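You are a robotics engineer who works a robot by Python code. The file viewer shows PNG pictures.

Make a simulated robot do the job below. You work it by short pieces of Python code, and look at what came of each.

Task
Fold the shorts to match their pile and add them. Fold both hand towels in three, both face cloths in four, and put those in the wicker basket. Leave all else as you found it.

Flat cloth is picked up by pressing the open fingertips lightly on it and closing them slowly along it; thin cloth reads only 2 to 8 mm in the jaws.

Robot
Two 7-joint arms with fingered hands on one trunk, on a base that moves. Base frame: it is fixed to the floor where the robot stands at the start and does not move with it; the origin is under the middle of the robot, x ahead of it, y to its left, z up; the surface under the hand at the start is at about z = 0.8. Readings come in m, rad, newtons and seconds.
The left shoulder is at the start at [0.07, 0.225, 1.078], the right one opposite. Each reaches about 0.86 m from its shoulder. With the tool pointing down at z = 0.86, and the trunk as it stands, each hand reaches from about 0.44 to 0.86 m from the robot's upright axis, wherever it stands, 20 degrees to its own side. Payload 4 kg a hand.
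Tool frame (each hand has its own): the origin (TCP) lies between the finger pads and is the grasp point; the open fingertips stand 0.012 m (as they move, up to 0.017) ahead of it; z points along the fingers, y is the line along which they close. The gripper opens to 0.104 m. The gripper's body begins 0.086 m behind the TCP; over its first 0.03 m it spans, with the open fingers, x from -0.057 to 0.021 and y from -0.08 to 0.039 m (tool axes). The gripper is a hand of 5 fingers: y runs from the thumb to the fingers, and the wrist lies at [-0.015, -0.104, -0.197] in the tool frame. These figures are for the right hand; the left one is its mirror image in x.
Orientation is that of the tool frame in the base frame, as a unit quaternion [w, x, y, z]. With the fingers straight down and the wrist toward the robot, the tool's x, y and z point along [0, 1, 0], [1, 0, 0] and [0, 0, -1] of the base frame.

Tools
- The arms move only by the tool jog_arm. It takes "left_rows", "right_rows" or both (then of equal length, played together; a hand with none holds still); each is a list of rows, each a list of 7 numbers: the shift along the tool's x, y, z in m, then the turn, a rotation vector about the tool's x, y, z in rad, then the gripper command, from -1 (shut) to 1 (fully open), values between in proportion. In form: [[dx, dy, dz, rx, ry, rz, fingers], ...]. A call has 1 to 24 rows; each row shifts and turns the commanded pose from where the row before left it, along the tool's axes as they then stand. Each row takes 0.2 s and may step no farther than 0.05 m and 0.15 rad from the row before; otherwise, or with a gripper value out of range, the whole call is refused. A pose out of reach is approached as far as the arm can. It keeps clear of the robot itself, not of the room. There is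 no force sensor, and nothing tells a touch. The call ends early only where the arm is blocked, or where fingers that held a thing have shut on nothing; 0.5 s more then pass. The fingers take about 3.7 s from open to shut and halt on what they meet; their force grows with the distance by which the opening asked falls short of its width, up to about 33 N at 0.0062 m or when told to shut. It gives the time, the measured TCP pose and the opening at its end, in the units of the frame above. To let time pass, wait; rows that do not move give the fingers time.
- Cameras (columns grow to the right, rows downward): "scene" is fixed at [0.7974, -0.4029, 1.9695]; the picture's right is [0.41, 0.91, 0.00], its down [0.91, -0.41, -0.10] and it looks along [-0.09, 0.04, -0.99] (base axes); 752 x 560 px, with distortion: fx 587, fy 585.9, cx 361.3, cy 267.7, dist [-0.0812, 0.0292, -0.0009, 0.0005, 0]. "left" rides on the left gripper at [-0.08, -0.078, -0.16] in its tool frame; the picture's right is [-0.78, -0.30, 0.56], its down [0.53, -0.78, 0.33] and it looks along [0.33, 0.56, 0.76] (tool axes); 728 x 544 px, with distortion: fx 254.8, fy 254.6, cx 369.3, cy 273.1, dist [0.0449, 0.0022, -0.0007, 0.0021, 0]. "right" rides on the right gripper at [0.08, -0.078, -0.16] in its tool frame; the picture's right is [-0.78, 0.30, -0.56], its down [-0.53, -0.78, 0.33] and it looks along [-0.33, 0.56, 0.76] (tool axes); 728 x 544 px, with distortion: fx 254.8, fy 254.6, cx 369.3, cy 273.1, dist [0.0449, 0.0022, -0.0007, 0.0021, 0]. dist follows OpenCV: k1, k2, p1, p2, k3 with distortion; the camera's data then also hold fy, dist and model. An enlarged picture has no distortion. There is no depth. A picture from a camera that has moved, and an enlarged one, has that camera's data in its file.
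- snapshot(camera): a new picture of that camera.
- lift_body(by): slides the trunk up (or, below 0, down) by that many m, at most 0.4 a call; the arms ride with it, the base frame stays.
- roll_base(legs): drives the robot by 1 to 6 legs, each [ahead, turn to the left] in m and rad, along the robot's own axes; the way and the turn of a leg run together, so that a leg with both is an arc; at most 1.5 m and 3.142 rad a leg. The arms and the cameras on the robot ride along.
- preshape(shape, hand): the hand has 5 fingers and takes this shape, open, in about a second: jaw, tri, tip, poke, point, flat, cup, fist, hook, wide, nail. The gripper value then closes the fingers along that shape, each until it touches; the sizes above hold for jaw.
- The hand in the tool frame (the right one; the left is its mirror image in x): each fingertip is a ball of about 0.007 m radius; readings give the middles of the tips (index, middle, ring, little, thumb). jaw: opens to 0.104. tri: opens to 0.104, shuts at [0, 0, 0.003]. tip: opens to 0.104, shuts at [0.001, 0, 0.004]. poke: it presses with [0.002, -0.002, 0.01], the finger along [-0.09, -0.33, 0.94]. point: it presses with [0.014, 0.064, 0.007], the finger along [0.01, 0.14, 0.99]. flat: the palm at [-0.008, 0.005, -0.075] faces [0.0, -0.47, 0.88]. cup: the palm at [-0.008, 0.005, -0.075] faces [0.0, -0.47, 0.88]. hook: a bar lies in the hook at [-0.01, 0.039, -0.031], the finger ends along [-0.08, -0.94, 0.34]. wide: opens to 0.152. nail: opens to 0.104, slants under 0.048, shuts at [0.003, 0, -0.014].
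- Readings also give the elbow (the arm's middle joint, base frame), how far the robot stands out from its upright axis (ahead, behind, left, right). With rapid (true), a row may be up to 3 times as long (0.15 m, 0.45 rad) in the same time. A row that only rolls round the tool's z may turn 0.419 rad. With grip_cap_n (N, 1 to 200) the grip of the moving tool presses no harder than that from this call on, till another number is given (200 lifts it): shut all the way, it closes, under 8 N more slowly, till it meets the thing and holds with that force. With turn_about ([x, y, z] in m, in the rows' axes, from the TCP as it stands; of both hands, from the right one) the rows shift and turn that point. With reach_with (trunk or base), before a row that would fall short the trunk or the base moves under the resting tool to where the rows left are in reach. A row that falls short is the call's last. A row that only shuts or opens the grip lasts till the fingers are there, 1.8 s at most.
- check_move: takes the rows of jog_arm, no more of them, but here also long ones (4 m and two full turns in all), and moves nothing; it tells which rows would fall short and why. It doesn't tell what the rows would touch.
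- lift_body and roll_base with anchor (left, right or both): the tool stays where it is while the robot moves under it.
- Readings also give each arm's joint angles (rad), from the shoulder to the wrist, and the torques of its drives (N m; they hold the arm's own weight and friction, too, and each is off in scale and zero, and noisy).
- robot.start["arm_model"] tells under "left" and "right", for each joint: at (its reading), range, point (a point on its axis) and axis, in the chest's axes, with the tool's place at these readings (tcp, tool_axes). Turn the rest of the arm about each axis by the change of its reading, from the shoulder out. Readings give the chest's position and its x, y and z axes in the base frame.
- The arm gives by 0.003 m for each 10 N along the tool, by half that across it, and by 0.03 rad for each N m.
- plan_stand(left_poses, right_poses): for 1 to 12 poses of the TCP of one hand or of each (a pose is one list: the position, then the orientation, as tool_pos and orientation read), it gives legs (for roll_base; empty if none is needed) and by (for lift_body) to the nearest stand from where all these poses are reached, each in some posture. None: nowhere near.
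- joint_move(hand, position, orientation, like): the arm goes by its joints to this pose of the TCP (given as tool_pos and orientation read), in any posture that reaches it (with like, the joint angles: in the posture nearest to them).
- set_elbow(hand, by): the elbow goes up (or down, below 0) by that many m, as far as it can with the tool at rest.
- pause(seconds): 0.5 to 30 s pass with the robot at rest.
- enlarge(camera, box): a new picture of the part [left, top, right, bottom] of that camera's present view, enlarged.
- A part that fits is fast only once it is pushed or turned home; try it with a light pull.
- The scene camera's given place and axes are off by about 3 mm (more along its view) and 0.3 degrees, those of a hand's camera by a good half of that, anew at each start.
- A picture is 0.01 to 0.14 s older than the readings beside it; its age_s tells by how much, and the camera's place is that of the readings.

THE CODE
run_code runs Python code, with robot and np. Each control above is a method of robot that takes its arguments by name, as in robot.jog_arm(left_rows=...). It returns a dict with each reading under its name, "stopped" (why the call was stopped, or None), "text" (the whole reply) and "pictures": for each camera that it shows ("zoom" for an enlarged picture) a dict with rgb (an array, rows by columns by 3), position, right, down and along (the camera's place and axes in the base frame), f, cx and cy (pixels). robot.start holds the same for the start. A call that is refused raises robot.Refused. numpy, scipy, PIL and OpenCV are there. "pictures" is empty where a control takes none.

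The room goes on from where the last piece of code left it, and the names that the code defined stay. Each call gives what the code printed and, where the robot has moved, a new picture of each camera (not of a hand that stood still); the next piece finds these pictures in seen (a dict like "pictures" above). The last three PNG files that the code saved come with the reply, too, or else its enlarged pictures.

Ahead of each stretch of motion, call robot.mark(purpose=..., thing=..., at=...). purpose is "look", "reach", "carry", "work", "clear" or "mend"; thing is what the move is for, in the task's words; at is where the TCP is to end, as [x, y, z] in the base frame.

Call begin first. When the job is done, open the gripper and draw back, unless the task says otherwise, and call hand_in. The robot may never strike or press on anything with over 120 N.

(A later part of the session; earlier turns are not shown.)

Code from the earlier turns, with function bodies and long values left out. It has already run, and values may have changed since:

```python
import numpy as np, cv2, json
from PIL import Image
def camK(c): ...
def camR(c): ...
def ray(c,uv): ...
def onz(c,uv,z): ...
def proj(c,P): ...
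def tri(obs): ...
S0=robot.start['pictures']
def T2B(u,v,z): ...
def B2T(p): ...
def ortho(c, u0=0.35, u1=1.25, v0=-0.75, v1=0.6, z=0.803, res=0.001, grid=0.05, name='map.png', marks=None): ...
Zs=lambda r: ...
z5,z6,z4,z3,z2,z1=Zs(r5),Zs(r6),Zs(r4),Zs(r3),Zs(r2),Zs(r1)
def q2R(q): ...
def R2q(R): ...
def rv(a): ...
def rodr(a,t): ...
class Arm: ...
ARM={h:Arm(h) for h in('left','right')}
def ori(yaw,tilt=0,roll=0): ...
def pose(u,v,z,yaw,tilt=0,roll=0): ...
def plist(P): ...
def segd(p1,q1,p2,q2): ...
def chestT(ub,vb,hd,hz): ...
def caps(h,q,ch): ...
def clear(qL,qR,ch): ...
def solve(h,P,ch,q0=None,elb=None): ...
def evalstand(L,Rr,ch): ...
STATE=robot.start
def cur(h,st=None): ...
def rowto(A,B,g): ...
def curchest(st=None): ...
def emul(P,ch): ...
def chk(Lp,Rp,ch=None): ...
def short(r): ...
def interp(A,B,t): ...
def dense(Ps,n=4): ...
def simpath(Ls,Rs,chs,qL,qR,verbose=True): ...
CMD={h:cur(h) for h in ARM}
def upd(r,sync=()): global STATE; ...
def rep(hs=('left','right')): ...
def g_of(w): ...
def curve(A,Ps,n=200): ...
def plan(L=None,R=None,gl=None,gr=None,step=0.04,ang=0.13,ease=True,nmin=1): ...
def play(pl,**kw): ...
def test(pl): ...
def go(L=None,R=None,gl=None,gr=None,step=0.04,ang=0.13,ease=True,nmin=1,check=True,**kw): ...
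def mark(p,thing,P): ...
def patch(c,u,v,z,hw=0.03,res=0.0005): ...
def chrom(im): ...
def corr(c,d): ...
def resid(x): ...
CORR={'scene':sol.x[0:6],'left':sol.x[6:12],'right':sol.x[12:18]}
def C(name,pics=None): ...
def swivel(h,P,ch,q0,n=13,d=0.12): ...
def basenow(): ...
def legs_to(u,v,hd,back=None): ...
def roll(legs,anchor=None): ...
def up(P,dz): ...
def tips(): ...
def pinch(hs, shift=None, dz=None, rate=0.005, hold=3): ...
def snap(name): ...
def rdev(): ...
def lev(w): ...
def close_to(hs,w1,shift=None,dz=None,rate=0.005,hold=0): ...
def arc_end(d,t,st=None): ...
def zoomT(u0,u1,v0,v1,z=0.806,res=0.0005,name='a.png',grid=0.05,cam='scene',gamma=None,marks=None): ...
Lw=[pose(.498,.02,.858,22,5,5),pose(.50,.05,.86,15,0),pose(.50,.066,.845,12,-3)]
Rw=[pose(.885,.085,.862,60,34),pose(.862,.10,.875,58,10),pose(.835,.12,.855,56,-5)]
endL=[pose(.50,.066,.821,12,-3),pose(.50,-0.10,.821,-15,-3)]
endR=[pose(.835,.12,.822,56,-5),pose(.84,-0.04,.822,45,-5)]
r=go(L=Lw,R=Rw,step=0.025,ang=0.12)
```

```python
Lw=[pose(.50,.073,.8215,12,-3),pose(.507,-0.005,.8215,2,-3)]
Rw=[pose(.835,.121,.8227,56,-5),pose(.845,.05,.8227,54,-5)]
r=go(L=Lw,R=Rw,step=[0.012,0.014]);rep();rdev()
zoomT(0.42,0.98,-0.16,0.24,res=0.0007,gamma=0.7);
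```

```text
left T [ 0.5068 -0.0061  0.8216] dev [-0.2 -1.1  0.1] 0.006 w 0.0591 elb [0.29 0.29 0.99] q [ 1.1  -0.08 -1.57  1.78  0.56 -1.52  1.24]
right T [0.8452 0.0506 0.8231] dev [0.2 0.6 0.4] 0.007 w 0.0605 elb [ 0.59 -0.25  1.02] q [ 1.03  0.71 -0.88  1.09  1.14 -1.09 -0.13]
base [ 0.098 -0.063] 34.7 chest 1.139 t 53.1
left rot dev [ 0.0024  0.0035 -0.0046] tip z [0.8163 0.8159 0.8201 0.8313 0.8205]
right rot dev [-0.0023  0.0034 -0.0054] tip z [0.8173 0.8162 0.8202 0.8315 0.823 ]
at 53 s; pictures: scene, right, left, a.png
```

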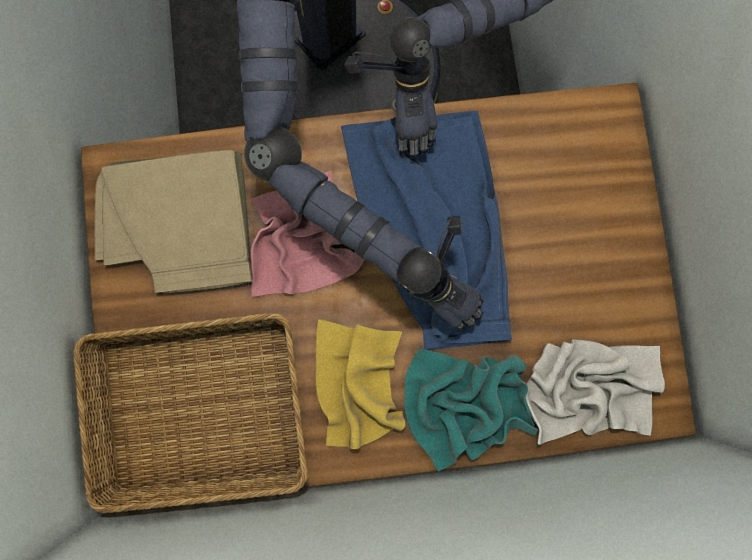

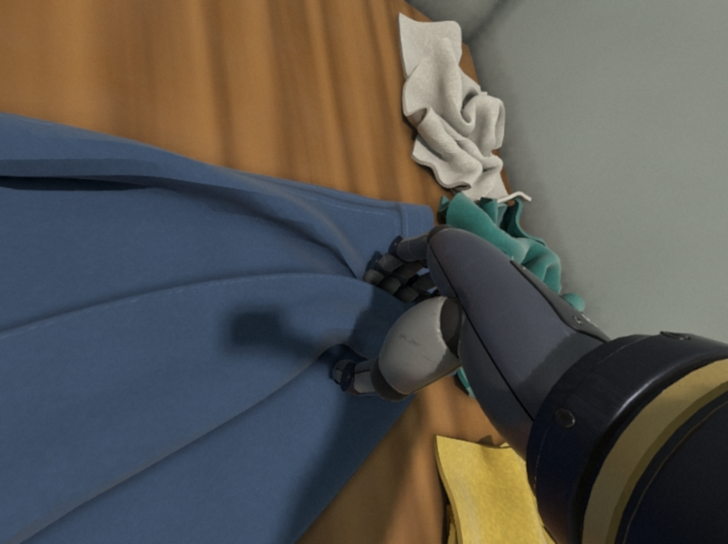

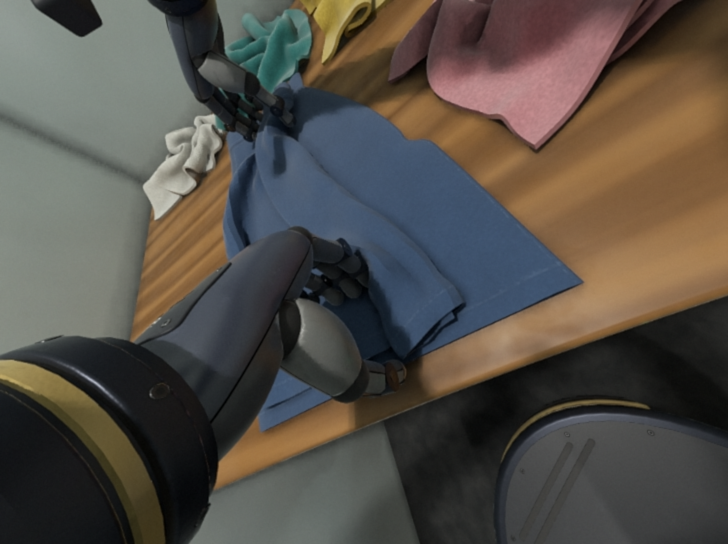

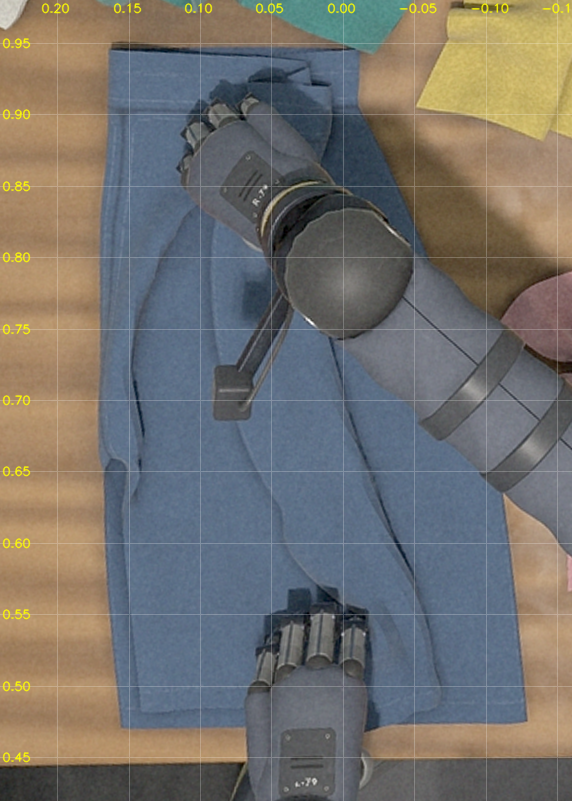

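```python
Lw=[pose(.508,-0.015,.8215,0,-3),pose(.512,-0.075,.8215,-10,-3),pose(.514,-0.125,.826,-18,-3)]
Rw=[pose(.846,.045,.828,54,-6),pose(.852,-0.005,.828,52,-8),pose(.857,-0.05,.832,50,-8)]
r=go(L=Lw,R=Rw,step=0.015);rep();rdev()
zoomT(0.42,0.98,-0.2,0.24,res=0.0007,gamma=0.7);
```

```text
left T [ 0.5143 -0.1259  0.8259] dev [ 0.3 -0.9 -0.1] 0.007 w 0.0591 elb [0.33 0.21 1.02] q [ 1.19 -0.34 -1.66  1.56  0.7  -1.29  1.06]
right T [ 0.8577 -0.0502  0.8321] dev [ 0.7 -0.2  0.1] 0.002 w 0.061 elb [ 0.58 -0.31  1.03] q [ 0.97  0.9  -0.83  1.17  1.22 -1.14 -0.17]
base [ 0.098 -0.063] 34.7 chest 1.14 t 55.8
left rot dev [-0.0059  0.0011 -0.0035] tip z [0.8209 0.8205 0.8247 0.8358 0.8245]
right rot dev [ 0.0011  0.0018 -0.0007] tip z [0.8228 0.8232 0.8265 0.8382 0.8341]
at 56 s; pictures: scene, right, left, a.png
```

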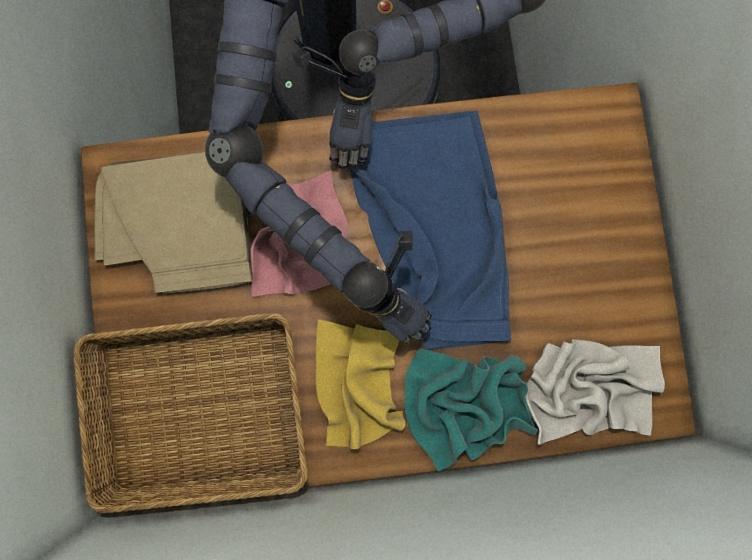

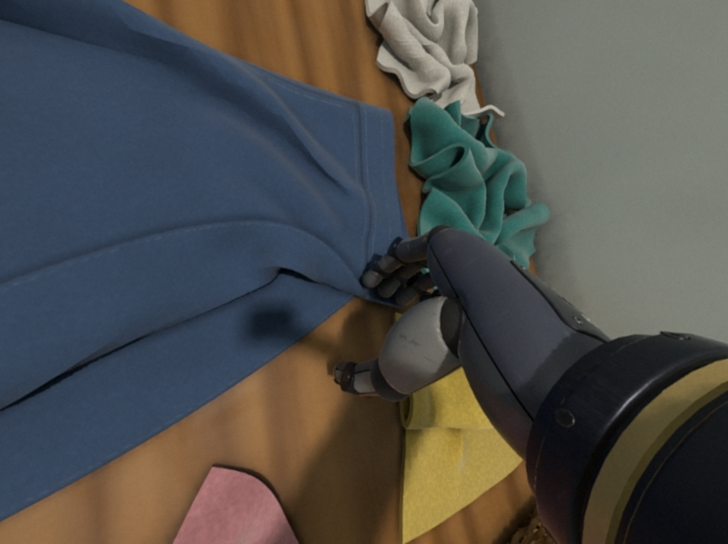

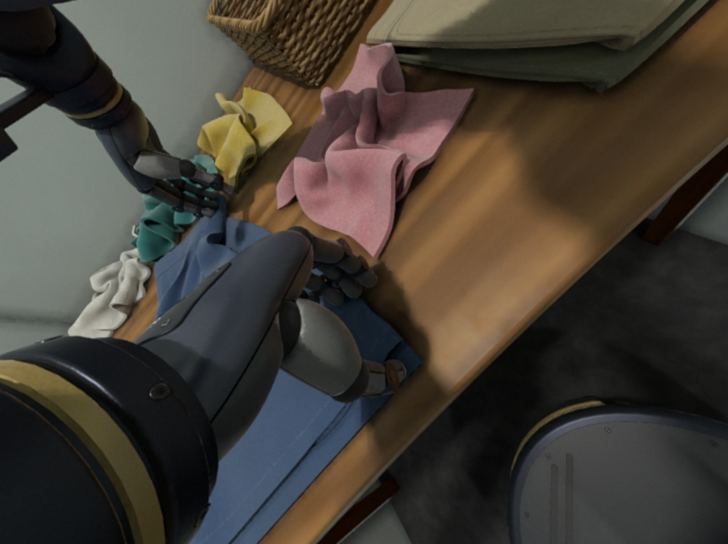

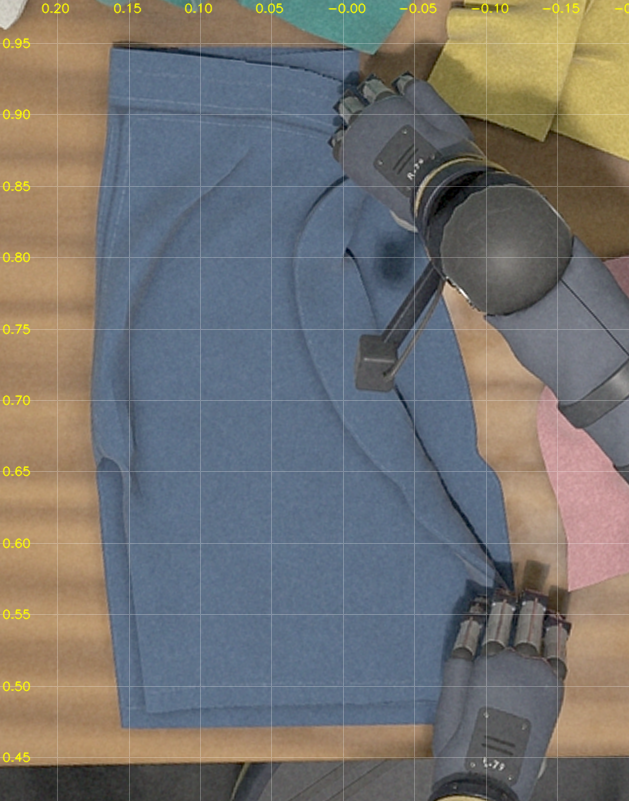

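```python
Lw=[pose(.516,-0.14,.845,-18,0),pose(.53,-0.05,.89,-5,5),pose(.56,0.14,.91,5,8)]
Rw=[pose(.862,-0.075,.84,50,-8),pose(.80,-0.04,.875,55,-7),pose(.722,0.012,.85,65,-6)]
r=go(L=Lw,R=Rw,step=0.035);rep();rdev()
zoomT(0.42,0.98,-0.2,0.24,res=0.0007,gamma=0.7);
```

```text
NOT RUN ["left hand would fall short: row 1 (row 1: the arm would meet the robot's body; short by 0.012 m and 0.017 rad; another posture of the arm reaches the last pose; with reach_with the robot looks for a place from which the rows are in reach)"]
Traceback (most recent call last):
  File "code41", line 4, in <module>
    r=go(L=Lw,R=Rw,step=0.035);rep();rdev()
  File "code12", line 72, in go
    if s: print('NOT RUN',s); raise RuntimeError('out of reach')
                              ^^^^^^^^^^^^^^^^^^^^^^^^^^^^^^^^^^
RuntimeError: out of reach
at 56 s; pictures: scene
```

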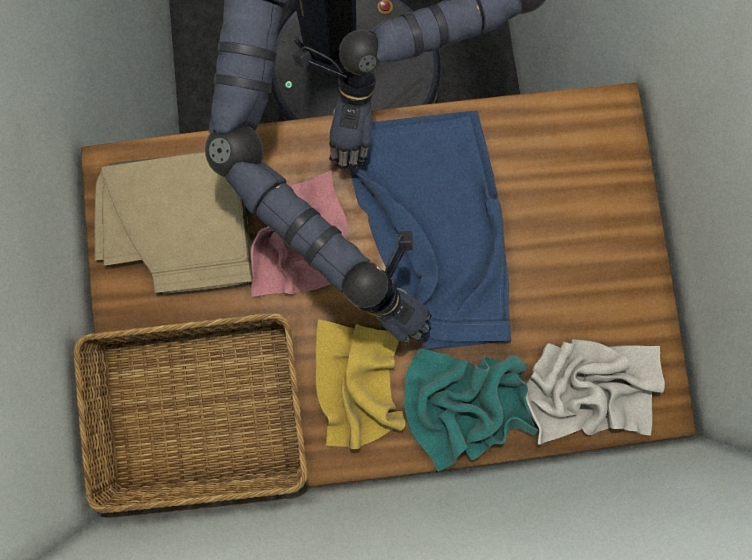

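```python
Lw=[pose(.516,-0.125,.85,-20,-3),pose(.535,-0.03,.89,-8,3),pose(.58,0.14,.90,5,6)]
r=go(L=Lw,R=Rw,step=0.035);rep();rdev()
zoomT(0.42,0.98,-0.2,0.24,res=0.0007,gamma=0.7);
```

```text
left T [0.5797 0.1395 0.9   ] dev [-0.3 -0.5  0. ] 0.005 w 0.0593 elb [0.25 0.38 1.06] q [ 1.3   0.22 -1.45  1.78  0.68 -1.3   1.07]
right T [0.7227 0.0121 0.8502] dev [0.7 0.1 0.2] 0.005 w 0.061 elb [ 0.56 -0.34  1.02] q [ 0.86  0.99 -0.85  1.71  1.2  -1.17  0.02]
base [ 0.098 -0.063] 34.7 chest 1.14 t 58.7
left rot dev [ 0.0031 -0.004   0.0007] tip z [0.9005 0.9    0.9043 0.9155 0.8929]
right rot dev [ 0.0041 -0.0023 -0.0014] tip z [0.842  0.8432 0.8459 0.8578 0.851 ]
at 59 s; pictures: scene, right, left, a.png
```

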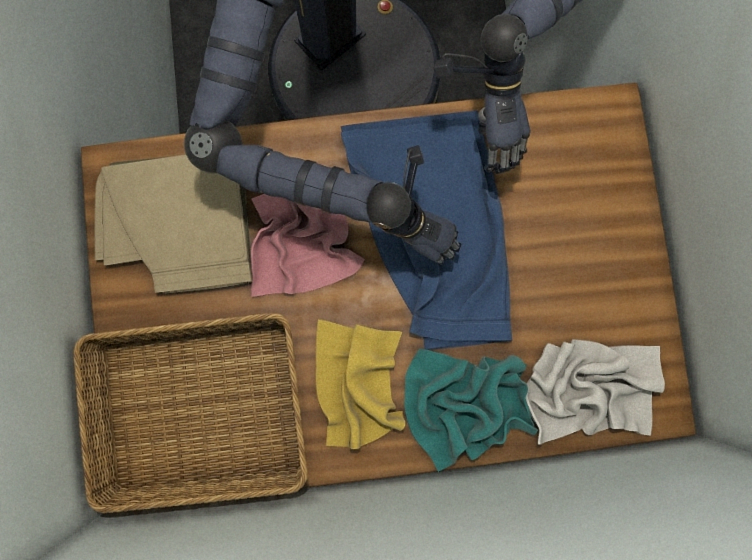

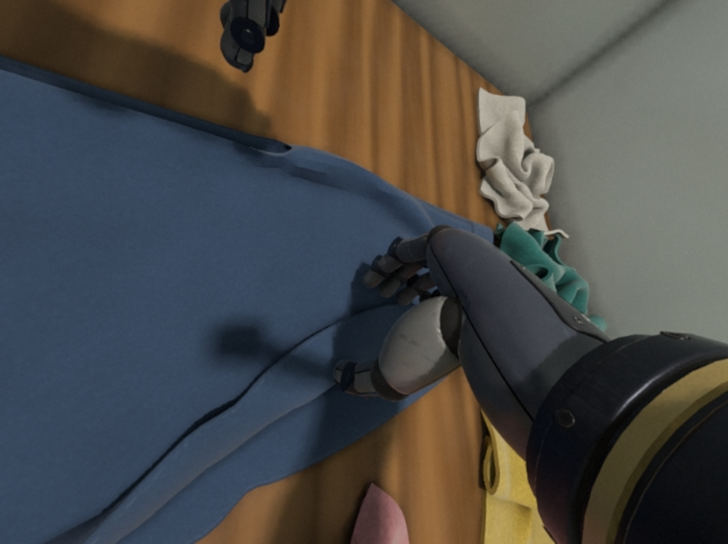

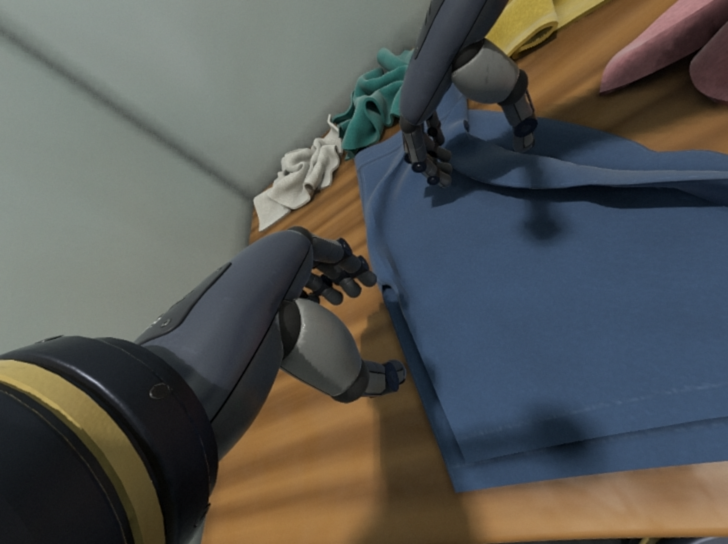

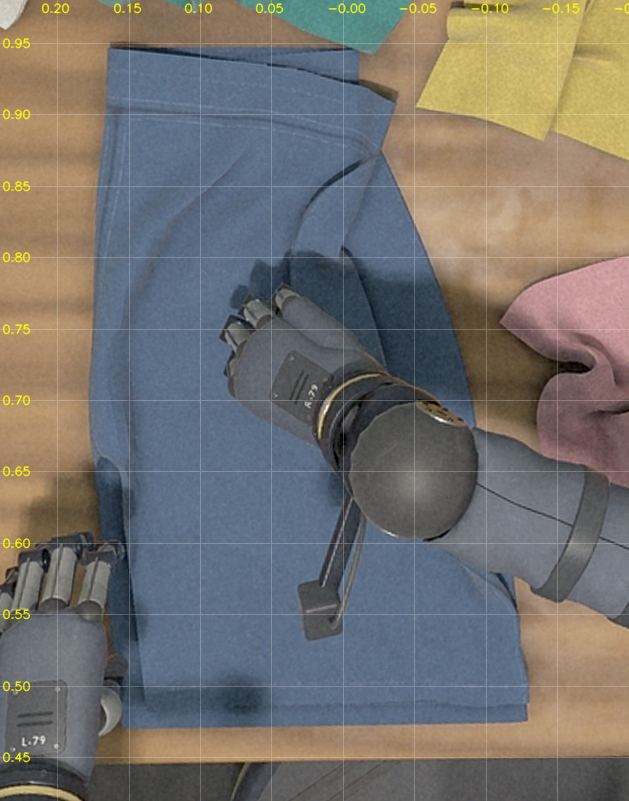

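```python
mark('mend','shorts',pose(.76,-0.125,.83,55))
Rw=[pose(.724,0.006,.8265,65,-7),pose(.745,-0.06,.8265,62,-9),pose(.76,-0.115,.832,58,-10),pose(.74,-0.15,.89,40,-4)]
r=go(R=Rw,step=[0.012,0.016,0.016,0.035]);rep();rdev()
zoomT(0.42,0.98,-0.2,0.24,res=0.0007,gamma=0.7);
```

```text
left T [0.5799 0.1396 0.8998] dev [-0.1 -0.4 -0.2] 0.005 w 0.0593 elb [0.25 0.38 1.06] q [ 1.3   0.22 -1.45  1.78  0.68 -1.3   1.07]
right T [ 0.7413 -0.1498  0.8901] dev [1.3 0.2 0.1] 0.002 w 0.061 elb [ 0.49 -0.46  1.12] q [ 0.62  1.52 -0.73  1.91  1.3  -0.94  0.35]
base [ 0.098 -0.063] 34.7 chest 1.14 t 62.0
left rot dev [ 0.0031 -0.004   0.0007] tip z [0.9003 0.8998 0.9041 0.9153 0.8927]
right rot dev [-0.0005 -0.001   0.0018] tip z [0.8834 0.8845 0.8873 0.8993 0.8894]
at 62 s; pictures: scene, right, a.png
```

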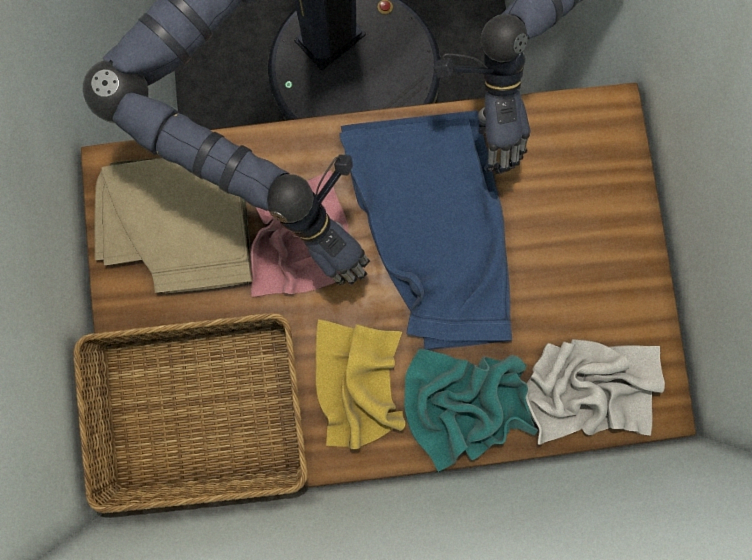

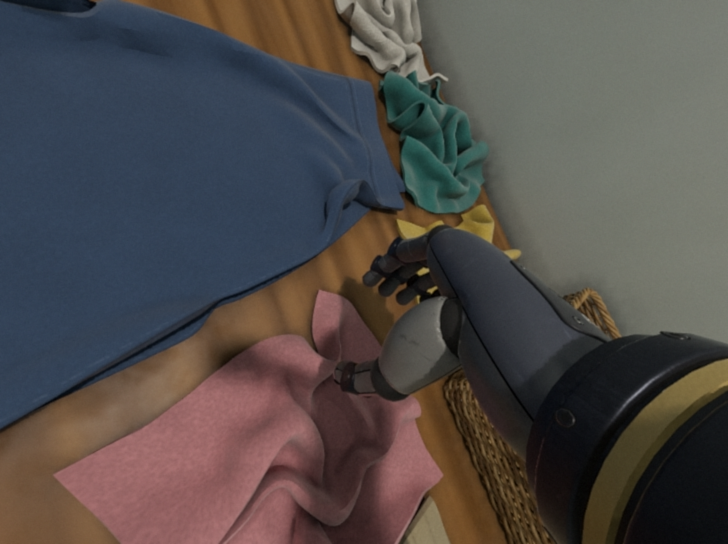

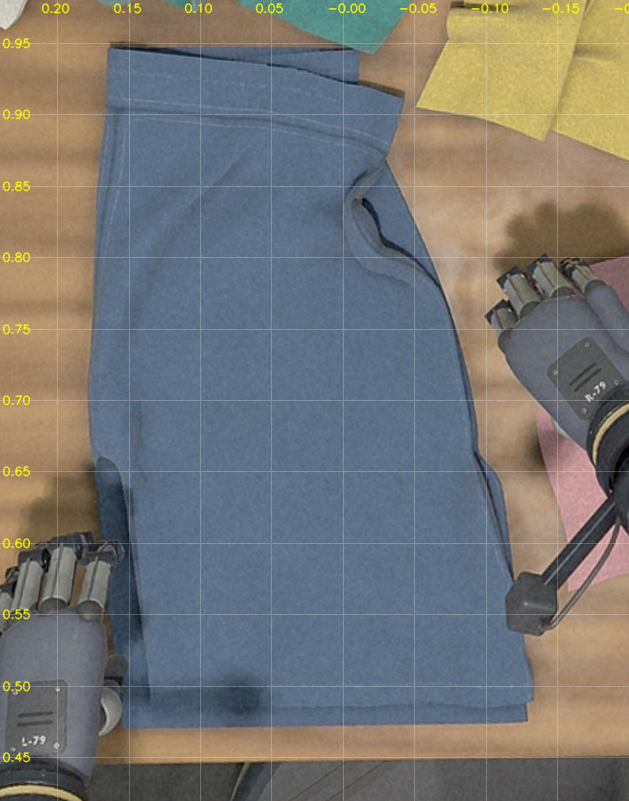

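```python
sc0=corr(S0['scene'],CORR['scene'])
zz={n:corr(z_,CORR['scene']) for n,z_ in dict(z1=z1,z2=z2,z4=z4).items()}
print('pile height',tri([(zz['z2'],(497,292)),(corr(z3,CORR['right']),(329,203))]))
for n,c,uv,z_ in [('waist centre','z2',(540,443),.83),('waist outer','z1',(435,518),.83),('hem outer top','z1',(144,367),.822),('hem outer low','z1',(94,337),.818),('fold outer','z4',(93,218),.828),('fold centre','z4',(644,153),.828),('olive centre','z4',(676,161),.812)]:
    print(n,B2T(onz(zz[c],uv,z_)).round(3))
u0,v0,h0=basenow()
def two(u,vm,z,half,toe,tilt,yaw=0):
    d=np.radians(yaw); return (pose(u-half*np.sin(d),vm+half*np.cos(d),z,yaw-toe,tilt),pose(u+half*np.sin(d),vm-half*np.cos(d),z,yaw+toe,tilt))
seq=[two(.677,.032,.818,.093,12,1),two(.677,.032,1.09,.093,12,35),two(.80,-.485,1.075,.093,12,40),two(.68,-.485,.97,.093,12,45),two(.545,-.485,.86,.093,12,55)]
for s2_ in [(u0,v0,-25),(u0,v0,-35),(0.0,-0.1,-22),(0.0,-0.2,-20)]:
    chs=[curchest()]*2+[chestT(*s2_,1.14)]*3
    print(s2_,short(chk([s[0] for s in seq],[s[1] for s in seq],chs)))
    simpath([s[0] for s in seq],[s[1] for s in seq],chs,np.array(STATE['left_joint angles']),np.array(STATE['right_joint angles']))
```

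```text
pile height (array([ 0.58206233, -0.55540386,  0.82766525]), [0.0014, 0.0014])
waist centre [ 0.777 -0.335  0.83 ]
waist outer [ 0.78  -0.526  0.83 ]
hem outer top [ 0.715 -0.628  0.822]
hem outer low [ 0.701 -0.647  0.818]
fold outer [ 0.515 -0.619  0.828]
fold centre [ 0.511 -0.347  0.828]
olive centre [ 0.511 -0.335  0.812]
(np.float64(0.09777303080511038), np.float64(-0.06301455742273315), -25) right: row 2 (row 2: joint 4 at its end (1 is at the shoulder); short by 0.034 m and 0.07 rad; another posture of the arm reaches the last pose; with reach_w
0 err 0.0 arm/wall/body [0.01 0.15 0.25] eL [0.3  0.31 1.04] eR [ 0.52 -0.4   1.02] [ 1.3 -0.  -1.5  1.1  1.  -0.9  0.5] [ 0.5  1.2 -0.8  2.2  0.5 -1.4  1.3]
1 err 0.027 arm/wall/body [0.02 0.07 0.21] eL [0.27 0.39 1.11] eR [ 0.54 -0.4   1.08] [ 1.5  0.2 -1.3  1.7  0.7 -0.8  0.8] [ 0.9  1.2 -0.6  2.5  0.4 -1.7  1.3]
2 err 0.0 arm/wall/body [0.04 0.01 0.26] eL [ 0.55 -0.03  1.11] eR [ 0.32 -0.5   1.12] [ 1.5  0.  -1.3  1.1  0.1 -1.3  1.3] [ 1.4  0.3 -0.8  0.4  1.8 -0.7 -1. ]
3 err 0.0 arm/wall/body [0.05 0.01 0.25] eL [ 0.54 -0.03  1.03] eR [ 0.17 -0.57  0.99] [ 1.2  0.  -1.5  1.4 -0.2 -1.6  1.5] [ 0.9  0.7 -0.7  1.3  1.8 -0.5 -0.9]
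4 err 0.0 arm/wall/body [0.05 0.01 0.17] eL [ 0.47 -0.06  0.96] eR [ 0.05 -0.51  0.89] [ 1.  -0.1 -1.8  1.4 -0.5 -1.9  1.8] [ 0.2  0.7 -0.1  1.5  2.2 -0.6 -1.5]
(np.float64(0.09777303080511038), np.float64(-0.06301455742273315), -35) right: row 2, 3, 4 (row 2: joint 4 at its end (1 is at the shoulder); short by 0.034 m and 0.07 rad; another posture of the arm reaches the last pose; with r
0 err 0.0 arm/wall/body [0.01 0.15 0.25] eL [0.3  0.31 1.04] eR [ 0.52 -0.4   1.02] [ 1.3 -0.  -1.5  1.1  1.  -0.9  0.5] [ 0.5  1.2 -0.8  2.2  0.5 -1.4  1.3]
1 err 0.027 arm/wall/body [0.02 0.07 0.21] eL [0.27 0.39 1.11] eR [ 0.54 -0.4   1.08] [ 1.5  0.2 -1.3  1.7  0.7 -0.8  0.8] [ 0.9  1.2 -0.6  2.5  0.4 -1.7  1.3]
2 err 0.063 arm/wall/body [0.01 0.05 0.26] eL [ 0.59 -0.03  1.1 ] eR [ 0.3  -0.47  1.11] [ 1.4  0.3 -1.3  1.4  0.1 -1.5  1.3] [ 1.4  0.  -0.7  0.4  1.7 -0.7 -1.1]
3 err 1.248 arm/wall/body [0.3  0.29 0.12] eL [ 0.57 -0.04  1.03] eR [ 0.14 -0.21  1.44] [ 1.2  0.3 -1.5  1.6 -0.2 -1.7  1.6] [ 2.9 -0.4 -0.6  0.1  1.7 -2.  -3. ]
4 err 1.318 arm/wall/body [0.3  0.29 0.12] eL [ 0.5  -0.07  0.94] eR [ 0.13 -0.21  1.44] [ 0.9  0.  -1.7  1.5 -0.6 -2.   1.7] [ 2.9 -0.4 -0.4  0.1  1.8 -2.  -3. ]
(0.0, -0.1, -22) right: row 2, 3, 4 (row 2: joint 4 at its end (1 is at the shoulder); short by 0.034 m and 0.07 rad; another posture of the arm reaches the last pose; with r
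0 err 0.0 arm/wall/body [0.01 0.15 0.25] eL [0.3  0.31 1.04] eR [ 0.52 -0.4   1.02] [ 1.3 -0.  -1.5  1.1  1.  -0.9  0.5] [ 0.5  1.2 -0.8  2.2  0.5 -1.4  1.3]
1 err 0.027 arm/wall/body [0.02 0.07 0.21] eL [0.27 0.39 1.11] eR [ 0.54 -0.4   1.08] [ 1.5  0.2 -1.3  1.7  0.7 -0.8  0.8] [ 0.9  1.2 -0.6  2.5  0.4 -1.7  1.3]
2 err 0.1 arm/wall/body [0.01 0.07 0.26] eL [ 0.44 -0.07  1.12] eR [ 0.27 -0.48  1.1 ] [ 1.5 -0.  -1.3  0.7  0.1 -0.9  1.2] [ 1.4  0.1 -0.7  0.4  1.7 -0.7 -1. ]
3 err 0.049 arm/wall/body [0.02 0.01 0.27] eL [ 0.44 -0.02  1.04] eR [ 0.18 -0.56  0.99] [ 1.2  0.1 -1.4  1.3 -0.2 -1.3  1.5] [ 1.   0.4 -0.6  0.9  1.7 -0.5 -0.9]
4 err 0.0 arm/wall/body [0.05 0.01 0.21] eL [ 0.4  -0.04  0.96] eR [ 0.04 -0.53  0.88] [ 1.   0.  -1.7  1.4 -0.6 -1.6  1.8] [ 0.4  0.5 -0.2  1.3  2.  -0.5 -1.5]
(0.0, -0.2, -20) right: row 2, 3 (row 2: joint 4 at its end (1 is at the shoulder); short by 0.034 m and 0.07 rad; another posture of the arm reaches the last pose; with reac
0 err 0.0 arm/wall/body [0.01 0.15 0.25] eL [0.3  0.31 1.04] eR [ 0.52 -0.4   1.02] [ 1.3 -0.  -1.5  1.1  1.  -0.9  0.5] [ 0.5  1.2 -0.8  2.2  0.5 -1.4  1.3]
1 err 0.027 arm/wall/body [0.02 0.07 0.21] eL [0.27 0.39 1.11] eR [ 0.54 -0.4   1.08] [ 1.5  0.2 -1.3  1.7  0.7 -0.8  0.8] [ 0.9  1.2 -0.6  2.5  0.4 -1.7  1.3]
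2 err 0.128 arm/wall/body [0.04 0.03 0.26] eL [ 0.47 -0.06  1.1 ] eR [ 0.3  -0.52  1.19] [ 1.4  0.3 -1.2  1.1  0.1 -1.1  1.2] [ 1.7 -0.1 -0.3  0.1  1.5 -0.6 -1.3]
3 err 1.37 arm/wall/body [ 0.32 -0.28  0.22] eL [ 0.45 -0.02  1.02] eR [ 0.17 -0.68  1.26] [ 1.2  0.4 -1.4  1.6 -0.2 -1.4  1.5] [-1.1  2.5  1.4  0.1  2.7 -2.  -3. ]
4 err 0.754 arm/wall/body [ 0.34 -0.28  0.19] eL [ 0.4  -0.03  0.94] eR [ 0.17 -0.68  1.26] [ 0.9  0.3 -1.6  1.7 -0.7 -1.7  1.7] [-1.1  2.5  1.5  0.1  2.8 -2.  -3. ]
at 62 s; pictures: scene
```

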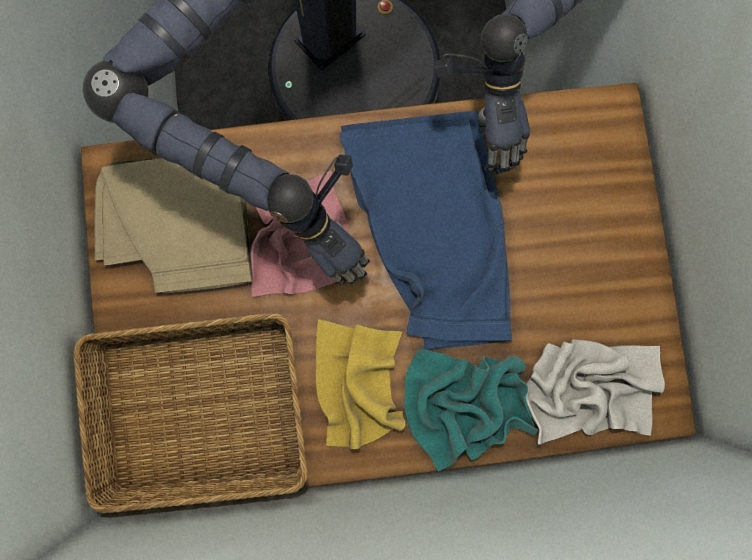

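```python
def two(u,vm,z,half,yl,yr,tilt): return (pose(u,vm+half,z,yl,tilt),pose(u,vm-half,z,yr,tilt))
seq=[two(.677,.032,.87,.093,-12,12,1),two(.677,.032,.87,.093,-12,12,1),two(.677,.032,.818,.093,-12,12,1),two(.70,.02,1.09,.093,-14,10,25),two(.76,-.24,1.10,.093,-18,6,35),two(.80,-.48,1.075,.093,-22,0,40),two(.68,-.48,.97,.093,-22,0,45),two(.55,-.48,.86,.093,-22,0,52),two(.48,-.48,.87,.093,-22,0,45)]
for hd in (-10,-18):
    chs=[curchest()]+[chestT(u0,v0,hd,1.14)]*8
    print(hd,short(chk([s[0] for s in seq],[s[1] for s in seq],chs)))
    simpath([s[0] for s in seq],[s[1] for s in seq],chs,np.array(STATE['left_joint angles']),np.array(STATE['right_joint angles']))
```

```text
-10 left : row 9 (row 9: the arm would meet the robot's body; short by 0.024 m and 0.035 rad; no clear posture reaches the last pose from here; it does with the 
0 err 0.0 arm/wall/body [0.01 0.14 0.26] eL [0.31 0.32 1.07] eR [ 0.53 -0.4   1.04] [ 1.3 -0.  -1.5  1.2  1.  -1.   0.5] [ 0.6  1.2 -0.8  2.2  0.6 -1.5  1.3]
1 err 0.0 arm/wall/body [0.01 0.04 0.24] eL [0.39 0.41 1.1 ] eR [ 0.41 -0.35  0.98] [ 1.2  1.2 -1.4  2.   0.9 -1.1  1. ] [ 1.1  0.1 -1.1  1.5  0.5 -1.4  0.8]
2 err 0.0 arm/wall/body [0.01 0.05 0.23] eL [0.4  0.41 1.08] eR [ 0.4  -0.35  0.96] [ 1.1  1.1 -1.5  2.   0.7 -1.   1. ] [ 1.   0.1 -1.2  1.5  0.5 -1.3  0.8]
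3 err 0.0 arm/wall/body [0.02 0.03 0.24] eL [0.38 0.43 1.14] eR [ 0.44 -0.37  1.06] [ 1.5  1.3 -1.2  2.2  0.9 -1.1  0.9] [ 1.3  0.1 -1.   1.7  0.4 -1.5  0.9]
4 err 0.0 arm/wall/body [0.04 0.07 0.27] eL [0.53 0.23 1.13] eR [ 0.35 -0.52  1.04] [ 1.5  0.5 -1.3  1.8  0.4 -1.3  1.2] [ 1.2  0.6 -0.8  1.7  0.6 -1.   0.6]
5 err 0.0 arm/wall/body [0.04 0.06 0.23] eL [ 0.5  -0.01  1.13] eR [ 0.3  -0.57  1.06] [ 1.5 -0.3 -1.4  0.8  0.2 -0.9  1.3] [ 1.1  0.8 -0.7  1.2  1.1 -0.6 -0. ]
6 err 0.0 arm/wall/body [0.05 0.04 0.23] eL [0.5  0.02 1.05] eR [ 0.16 -0.6   1.02] [ 1.3 -0.2 -1.6  1.3 -0.1 -1.3  1.6] [ 0.5  1.1 -0.5  1.7  0.7 -0.2  0.5]
7 err 0.0 arm/wall/body [0.05 0.04 0.15] eL [ 0.45 -0.01  0.98] eR [ 0.03 -0.55  0.95] [ 1.  -0.3 -1.9  1.4 -0.5 -1.6  1.8] [-0.4  0.9  0.1  1.8  0.4  0.1  0.5]
8 err 0.0 arm/wall/body [0.05 0.06 0.1 ] eL [ 0.43 -0.02  0.97] eR [-0.03 -0.56  1.01] [ 1.  -0.3 -1.8  1.5 -0.4 -1.7  1.7] [-0.8  1.   0.5  2.   0.5  0.1  0.6]
-18 every row is in reach
left fingertips at the last pose, as n
0 err 0.0 arm/wall/body [0.01 0.14 0.26] eL [0.31 0.32 1.07] eR [ 0.53 -0.4   1.04] [ 1.3 -0.  -1.5  1.2  1.  -1.   0.5] [ 0.6  1.2 -0.8  2.2  0.6 -1.5  1.3]
1 err 0.0 arm/wall/body [0.01 0.04 0.22] eL [0.4  0.41 1.12] eR [ 0.39 -0.34  0.99] [ 1.2  1.4 -1.4  2.1  0.8 -1.   1. ] [ 1.1 -0.1 -1.2  1.3  0.5 -1.3  0.7]
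2 err 0.0 arm/wall/body [0.01 0.05 0.21] eL [0.41 0.41 1.1 ] eR [ 0.38 -0.33  0.97] [ 1.1  1.4 -1.5  2.1  0.7 -0.9  1.1] [ 1.  -0.1 -1.2  1.3  0.5 -1.2  0.8]
3 err 0.0 arm/wall/body [0.02 0.03 0.23] eL [0.38 0.43 1.14] eR [ 0.41 -0.36  1.07] [ 1.5  1.5 -1.2  2.3  0.9 -1.1  1. ] [ 1.3 -0.1 -1.   1.6  0.4 -1.4  0.8]
4 err 0.0 arm/wall/body [0.04 0.07 0.26] eL [0.55 0.23 1.12] eR [ 0.33 -0.51  1.05] [ 1.5  0.7 -1.3  1.9  0.4 -1.3  1.2] [ 1.2  0.4 -0.8  1.6  0.6 -1.   0.5]
5 err 0.0 arm/wall/body [0.04 0.06 0.27] eL [0.54 0.   1.12] eR [ 0.3  -0.55  1.07] [ 1.5 -0.  -1.4  1.1  0.2 -1.1  1.3] [ 1.3  0.6 -0.8  1.   1.2 -0.6 -0.1]
6 err 0.0 arm/wall/body [0.05 0.05 0.25] eL [0.53 0.01 1.05] eR [ 0.16 -0.59  1.  ] [ 1.3  0.  -1.5  1.5 -0.2 -1.4  1.6] [ 0.7  0.9 -0.7  1.6  0.9 -0.3  0.2]
7 err 0.0 arm/wall/body [0.05 0.05 0.16] eL [ 0.48 -0.01  0.97] eR [ 0.03 -0.56  0.95] [ 1.  -0.1 -1.8  1.5 -0.5 -1.7  1.8] [-0.   1.  -0.3  1.7  0.7  0.1  0.3]
8 err 0.0 arm/wall/body [0.05 0.06 0.11] eL [ 0.46 -0.03  0.96] eR [-0.04 -0.57  1.  ] [ 1.  -0.2 -1.8  1.6 -0.4 -1.8  1.6] [-0.4  1.1  0.1  1.9  0.7  0.   0.3]
at 62 s; pictures: scene
```

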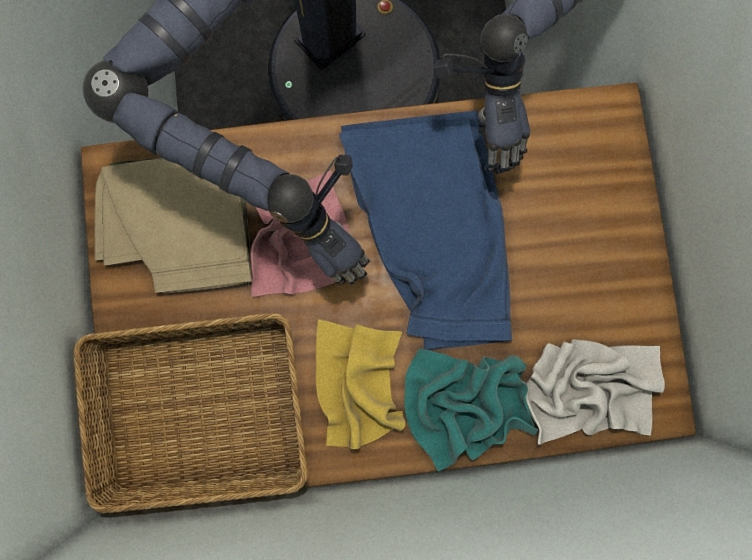

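```python
gL=pose(.680,.128,.8155,-13,1.1);gRr=pose(.680,-.062,.8155,15,1.1)
mark('reach','shorts',gL)
r=go(L=[up(gL,0.05)],R=[up(gRr,0.05)],gl=g_of(0.09),gr=g_of(0.09),step=0.025);rep()
r=roll([[0.0,float(np.radians(-18-basenow()[2]))]],anchor='both')
print(STATE['stands out'])
```

```text
left T [0.6803 0.1273 0.8659] dev [ 0.3 -0.7  0.4] 0.009 w 0.0906 elb [0.31 0.32 1.06] q [ 1.32 -0.03 -1.45  1.15  1.04 -0.96  0.42]
right T [ 0.681  -0.0627  0.8659] dev [ 1.  -0.7  0.4] 0.004 w 0.0913 elb [ 0.53 -0.41  1.05] q [ 0.65  1.21 -0.81  2.19  0.65 -1.4   1.23]
base [ 0.098 -0.063] 34.7 chest 1.141 t 63.7
left T [0.6826 0.1205 0.8656] dev [0. 0. 0.] 0.0 w 0.0906 elb [0.4  0.41 1.11] q [ 1.14  1.41 -1.36  2.09  0.86 -0.98  0.98]
right T [ 0.6808 -0.0699  0.8658] dev [0. 0. 0.] 0.0 w 0.0913 elb [ 0.38 -0.34  1.  ] q [ 1.1  -0.11 -1.2   1.31  0.58 -1.3   0.69]
base [ 0.094 -0.067] -18.9 chest 1.139 t 72.1
[0.63, 0.27, 0.62, 0.31]
at 72 s; pictures: scene, right, left
```

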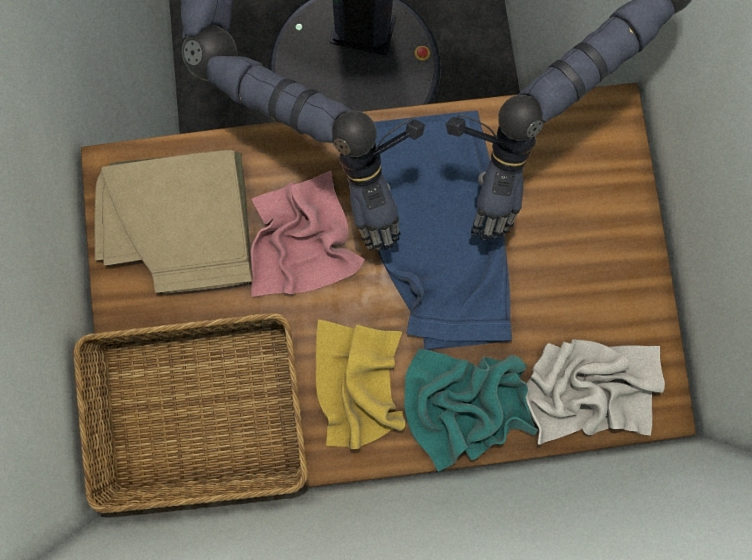

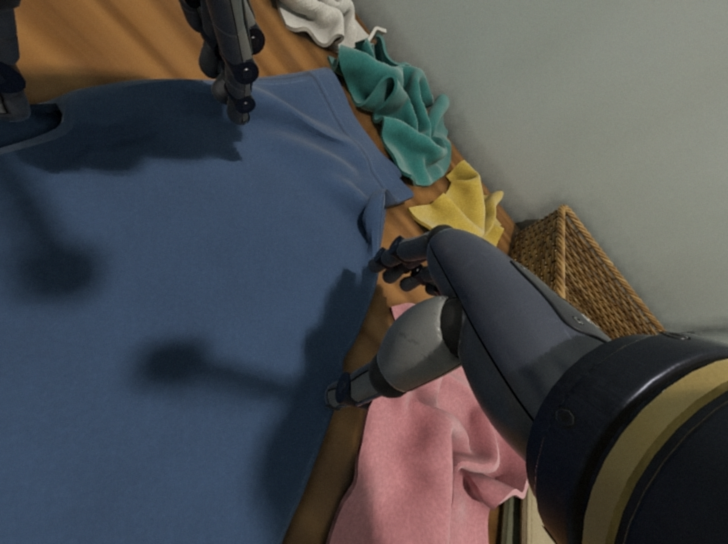

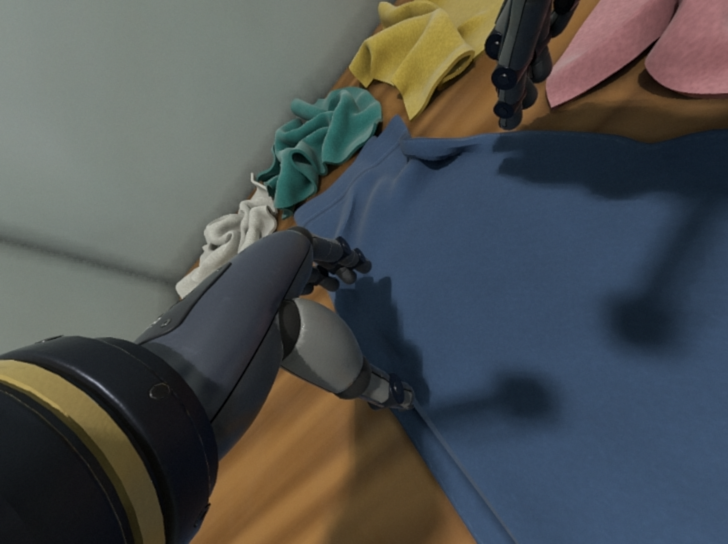

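```python
def tipsW(h):
    P=cur(h); return P[0]+np.array(STATE[h+'_fingertips'])@P[1].T
def overlay(box,name='a.png'):
    zc=corr(robot.enlarge(camera='scene',box=box)['pictures']['zoom'],CORR['scene']); im=np.clip((zc['rgb']/255.)**0.7*255,0,255).astype(np.uint8).copy()
    for h in ARM:
        for p in proj(zc,tipsW(h)): cv2.circle(im,(int(p[0]),int(p[1])),3,(255,0,0),-1)
        P=cur(h);m=1 if h=='right' else -1
        for q in ([m*-0.015,-0.104,-0.197],[m*0.08,-0.078,-0.16]):
            p=proj(zc,P[0]+P[1]@np.array(q))[0];cv2.circle(im,(int(p[0]),int(p[1])),3,(0,255,0),-1)
    Image.fromarray(im).save(name)
overlay([330,90,560,260],'c.png')
a=ortho(C('left'),0.55,0.97,-0.15,0.22,z=0.808,res=0.0007,name='a.png');b=ortho(C('right'),0.55,0.97,-0.15,0.22,z=0.808,res=0.0007,name='b.png')
```

```text
at 72 s; pictures: c.png, a.png, b.png
```

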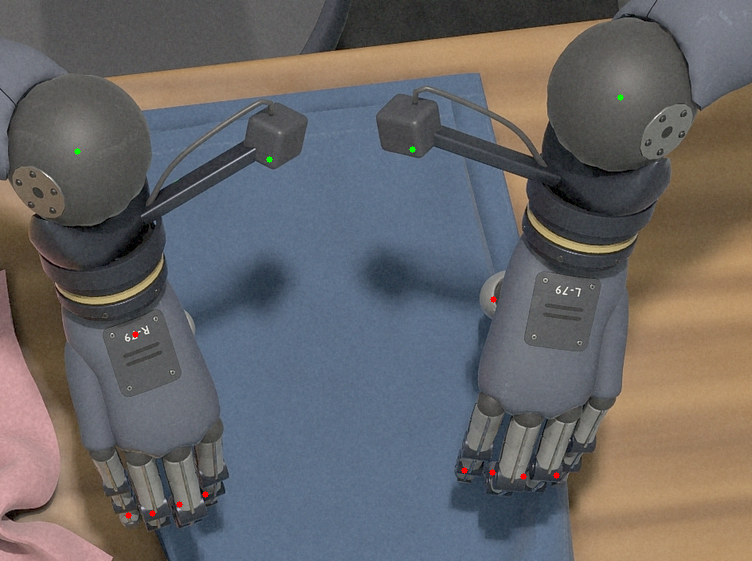

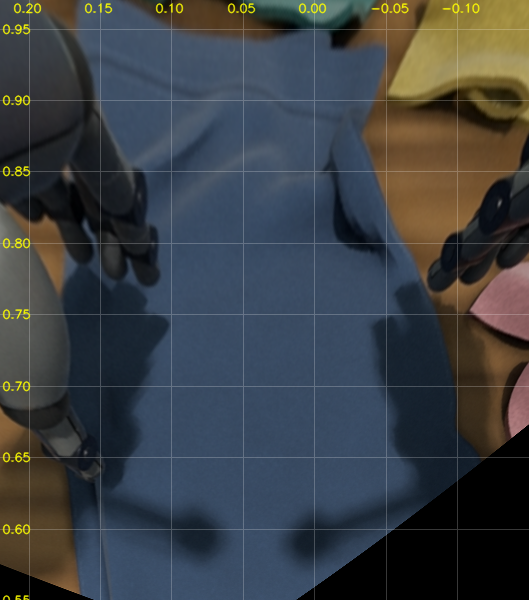

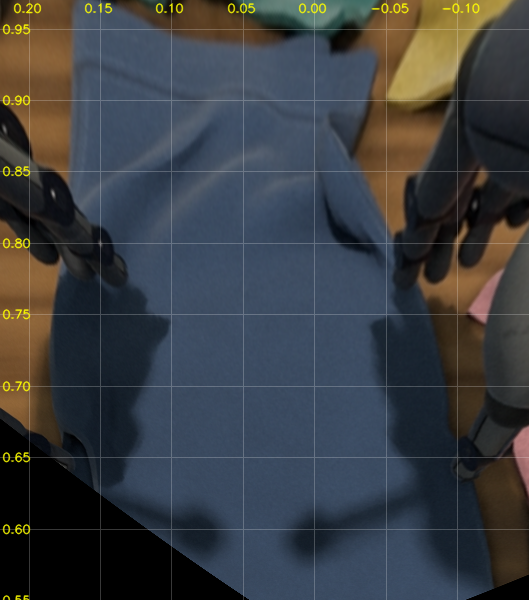

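```python
gL=pose(.680,.123,.8150,-13,1.1);gRr=pose(.680,-.062,.8150,15,1.1)
r=go(L=[up(gL,0.012),gL],R=[up(gRr,0.012),gRr],step=[0.015,0.005]);rep();tips();rdev()
```

```text
left T [0.6795 0.123  0.8161] dev [-0.5 -0.   1.1] 0.002 w 0.0909 elb [0.41 0.41 1.1 ] q [ 1.04  1.38 -1.42  2.04  0.71 -0.88  1.08]
right T [ 0.6802 -0.0617  0.8166] dev [0.2 0.3 1.6] 0.005 w 0.0913 elb [ 0.39 -0.35  1.02] q [ 1.2  -0.09 -1.49  1.24  0.7  -1.08  0.86]
base [ 0.094 -0.067] -18.9 chest 1.139 t 73.9
left [[-0.0061, 0.0519, 0.0044], [0.0112, 0.0525, 0.0038], [0.0283, 0.0516, -0.0004], [0.0, -0.0532, 0.003]] [5.26, 4.18, 6.78, 1.63, -0.18, 0.12, -0.1]
right [[0.0055, 0.0521, 0.0042], [-0.0112, 0.0524, 0.0031], [-0.0284, 0.0523, -0.0004], [0.0002, -0.0526, 0.0036]] [10.64, -2.35, 5.14, 3.53, -0.56, 0.44, -0.13]
left rot dev [-0.0004 -0.0019 -0.0004] tip z [0.8127 0.8133 0.8175 0.8348 0.8121]
right rot dev [0.0023 0.0033 0.0036] tip z [0.8133 0.8143 0.8178 0.8327 0.8121]
at 74 s; pictures: scene, right, left
```

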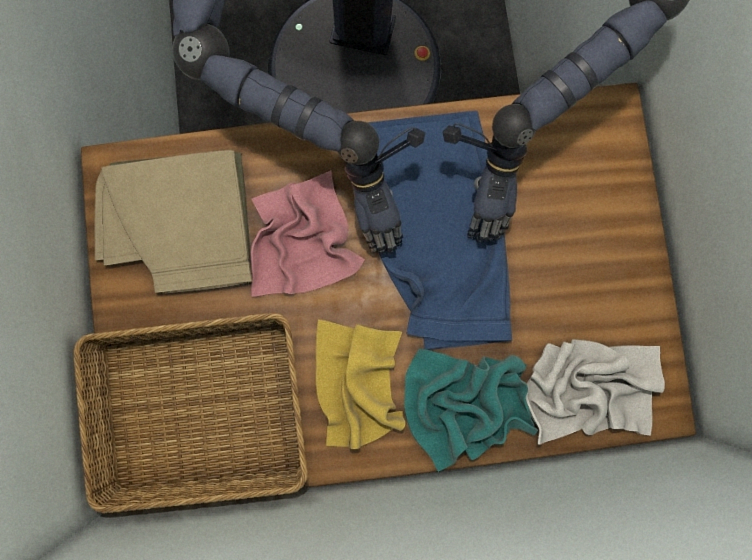

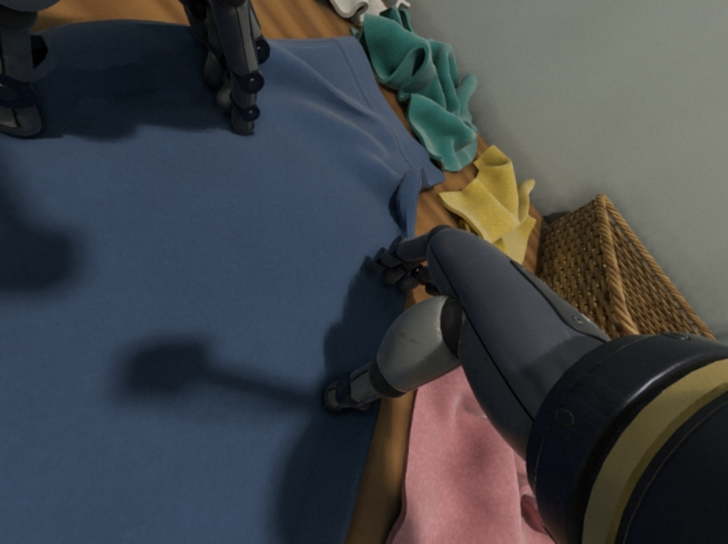

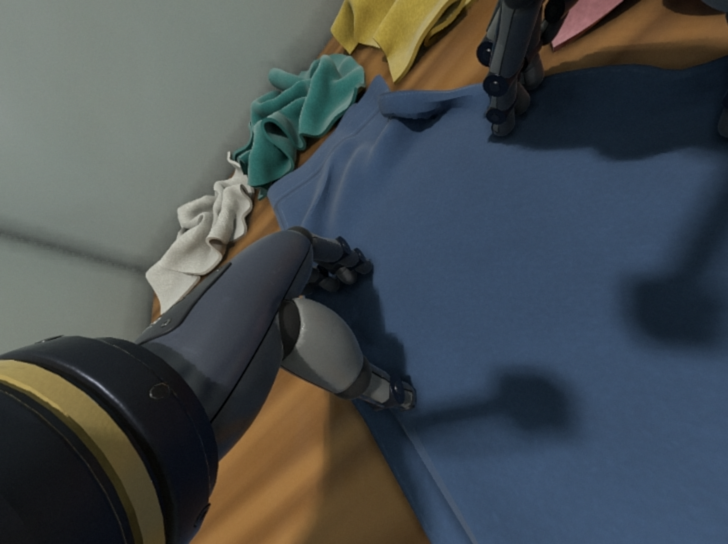

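```python
mark('work','shorts',pose(.70,.11,1.09,-14,25))
for h,t in(('left',0.3),('right',0.55)): 
    pass
pl={}
for h,t in(('left',0.25),('right',0.55)):
    A=CMD[h];rows=[]
    for i,w in enumerate([0.09,0.085,0.08,0.075,0.07,0.065,0.06,0.055]):
        rows.append(((A[0]+np.array([0,0,-0.0015]),A[1]@rv([-np.radians(lev(w)-lev(0.09)-t),0,0])),g_of(w)))
    pl[h]=rows
r=play(pl);rep();tips();rdev()
zoomT(0.42,0.98,-0.2,0.24,res=0.0007,gamma=0.7);
```

```text
left T [0.68   0.123  0.8138] dev [-0.   0.   0.3] 0.005 w 0.0327 elb [0.41 0.41 1.1 ] q [ 1.04  1.38 -1.42  2.04  0.7  -0.88  1.09]
right T [ 0.6804 -0.0617  0.814 ] dev [0.4 0.3 0.5] 0.004 w 0.0334 elb [ 0.39 -0.35  1.02] q [ 1.2  -0.09 -1.49  1.24  0.7  -1.08  0.86]
base [ 0.094 -0.067] -18.9 chest 1.139 t 76.2
left [[-0.0057, 0.0199, 0.0024], [0.0107, 0.0219, 0.001], [0.0274, 0.0289, 0.0012], [-0.0031, 0.001, -0.0056]] [5.36, 4.94, 6.71, 1.7, -0.16, 0.11, -0.05]
right [[0.005, 0.0189, 0.0021], [-0.0112, 0.0243, 0.0016], [-0.0267, 0.031, 0.0006], [0.0021, -0.0003, -0.0046]] [10.6, -1.81, 4.28, 3.63, -0.71, 0.17, -0.13]
left rot dev [ 0.004  -0.0019  0.0023] tip z [0.8118 0.8132 0.8131 0.8265 0.8194]
right rot dev [0.0015 0.0033 0.0022] tip z [0.8122 0.8128 0.8138 0.8268 0.8186]
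at 77 s; pictures: scene, right, left, a.png
```

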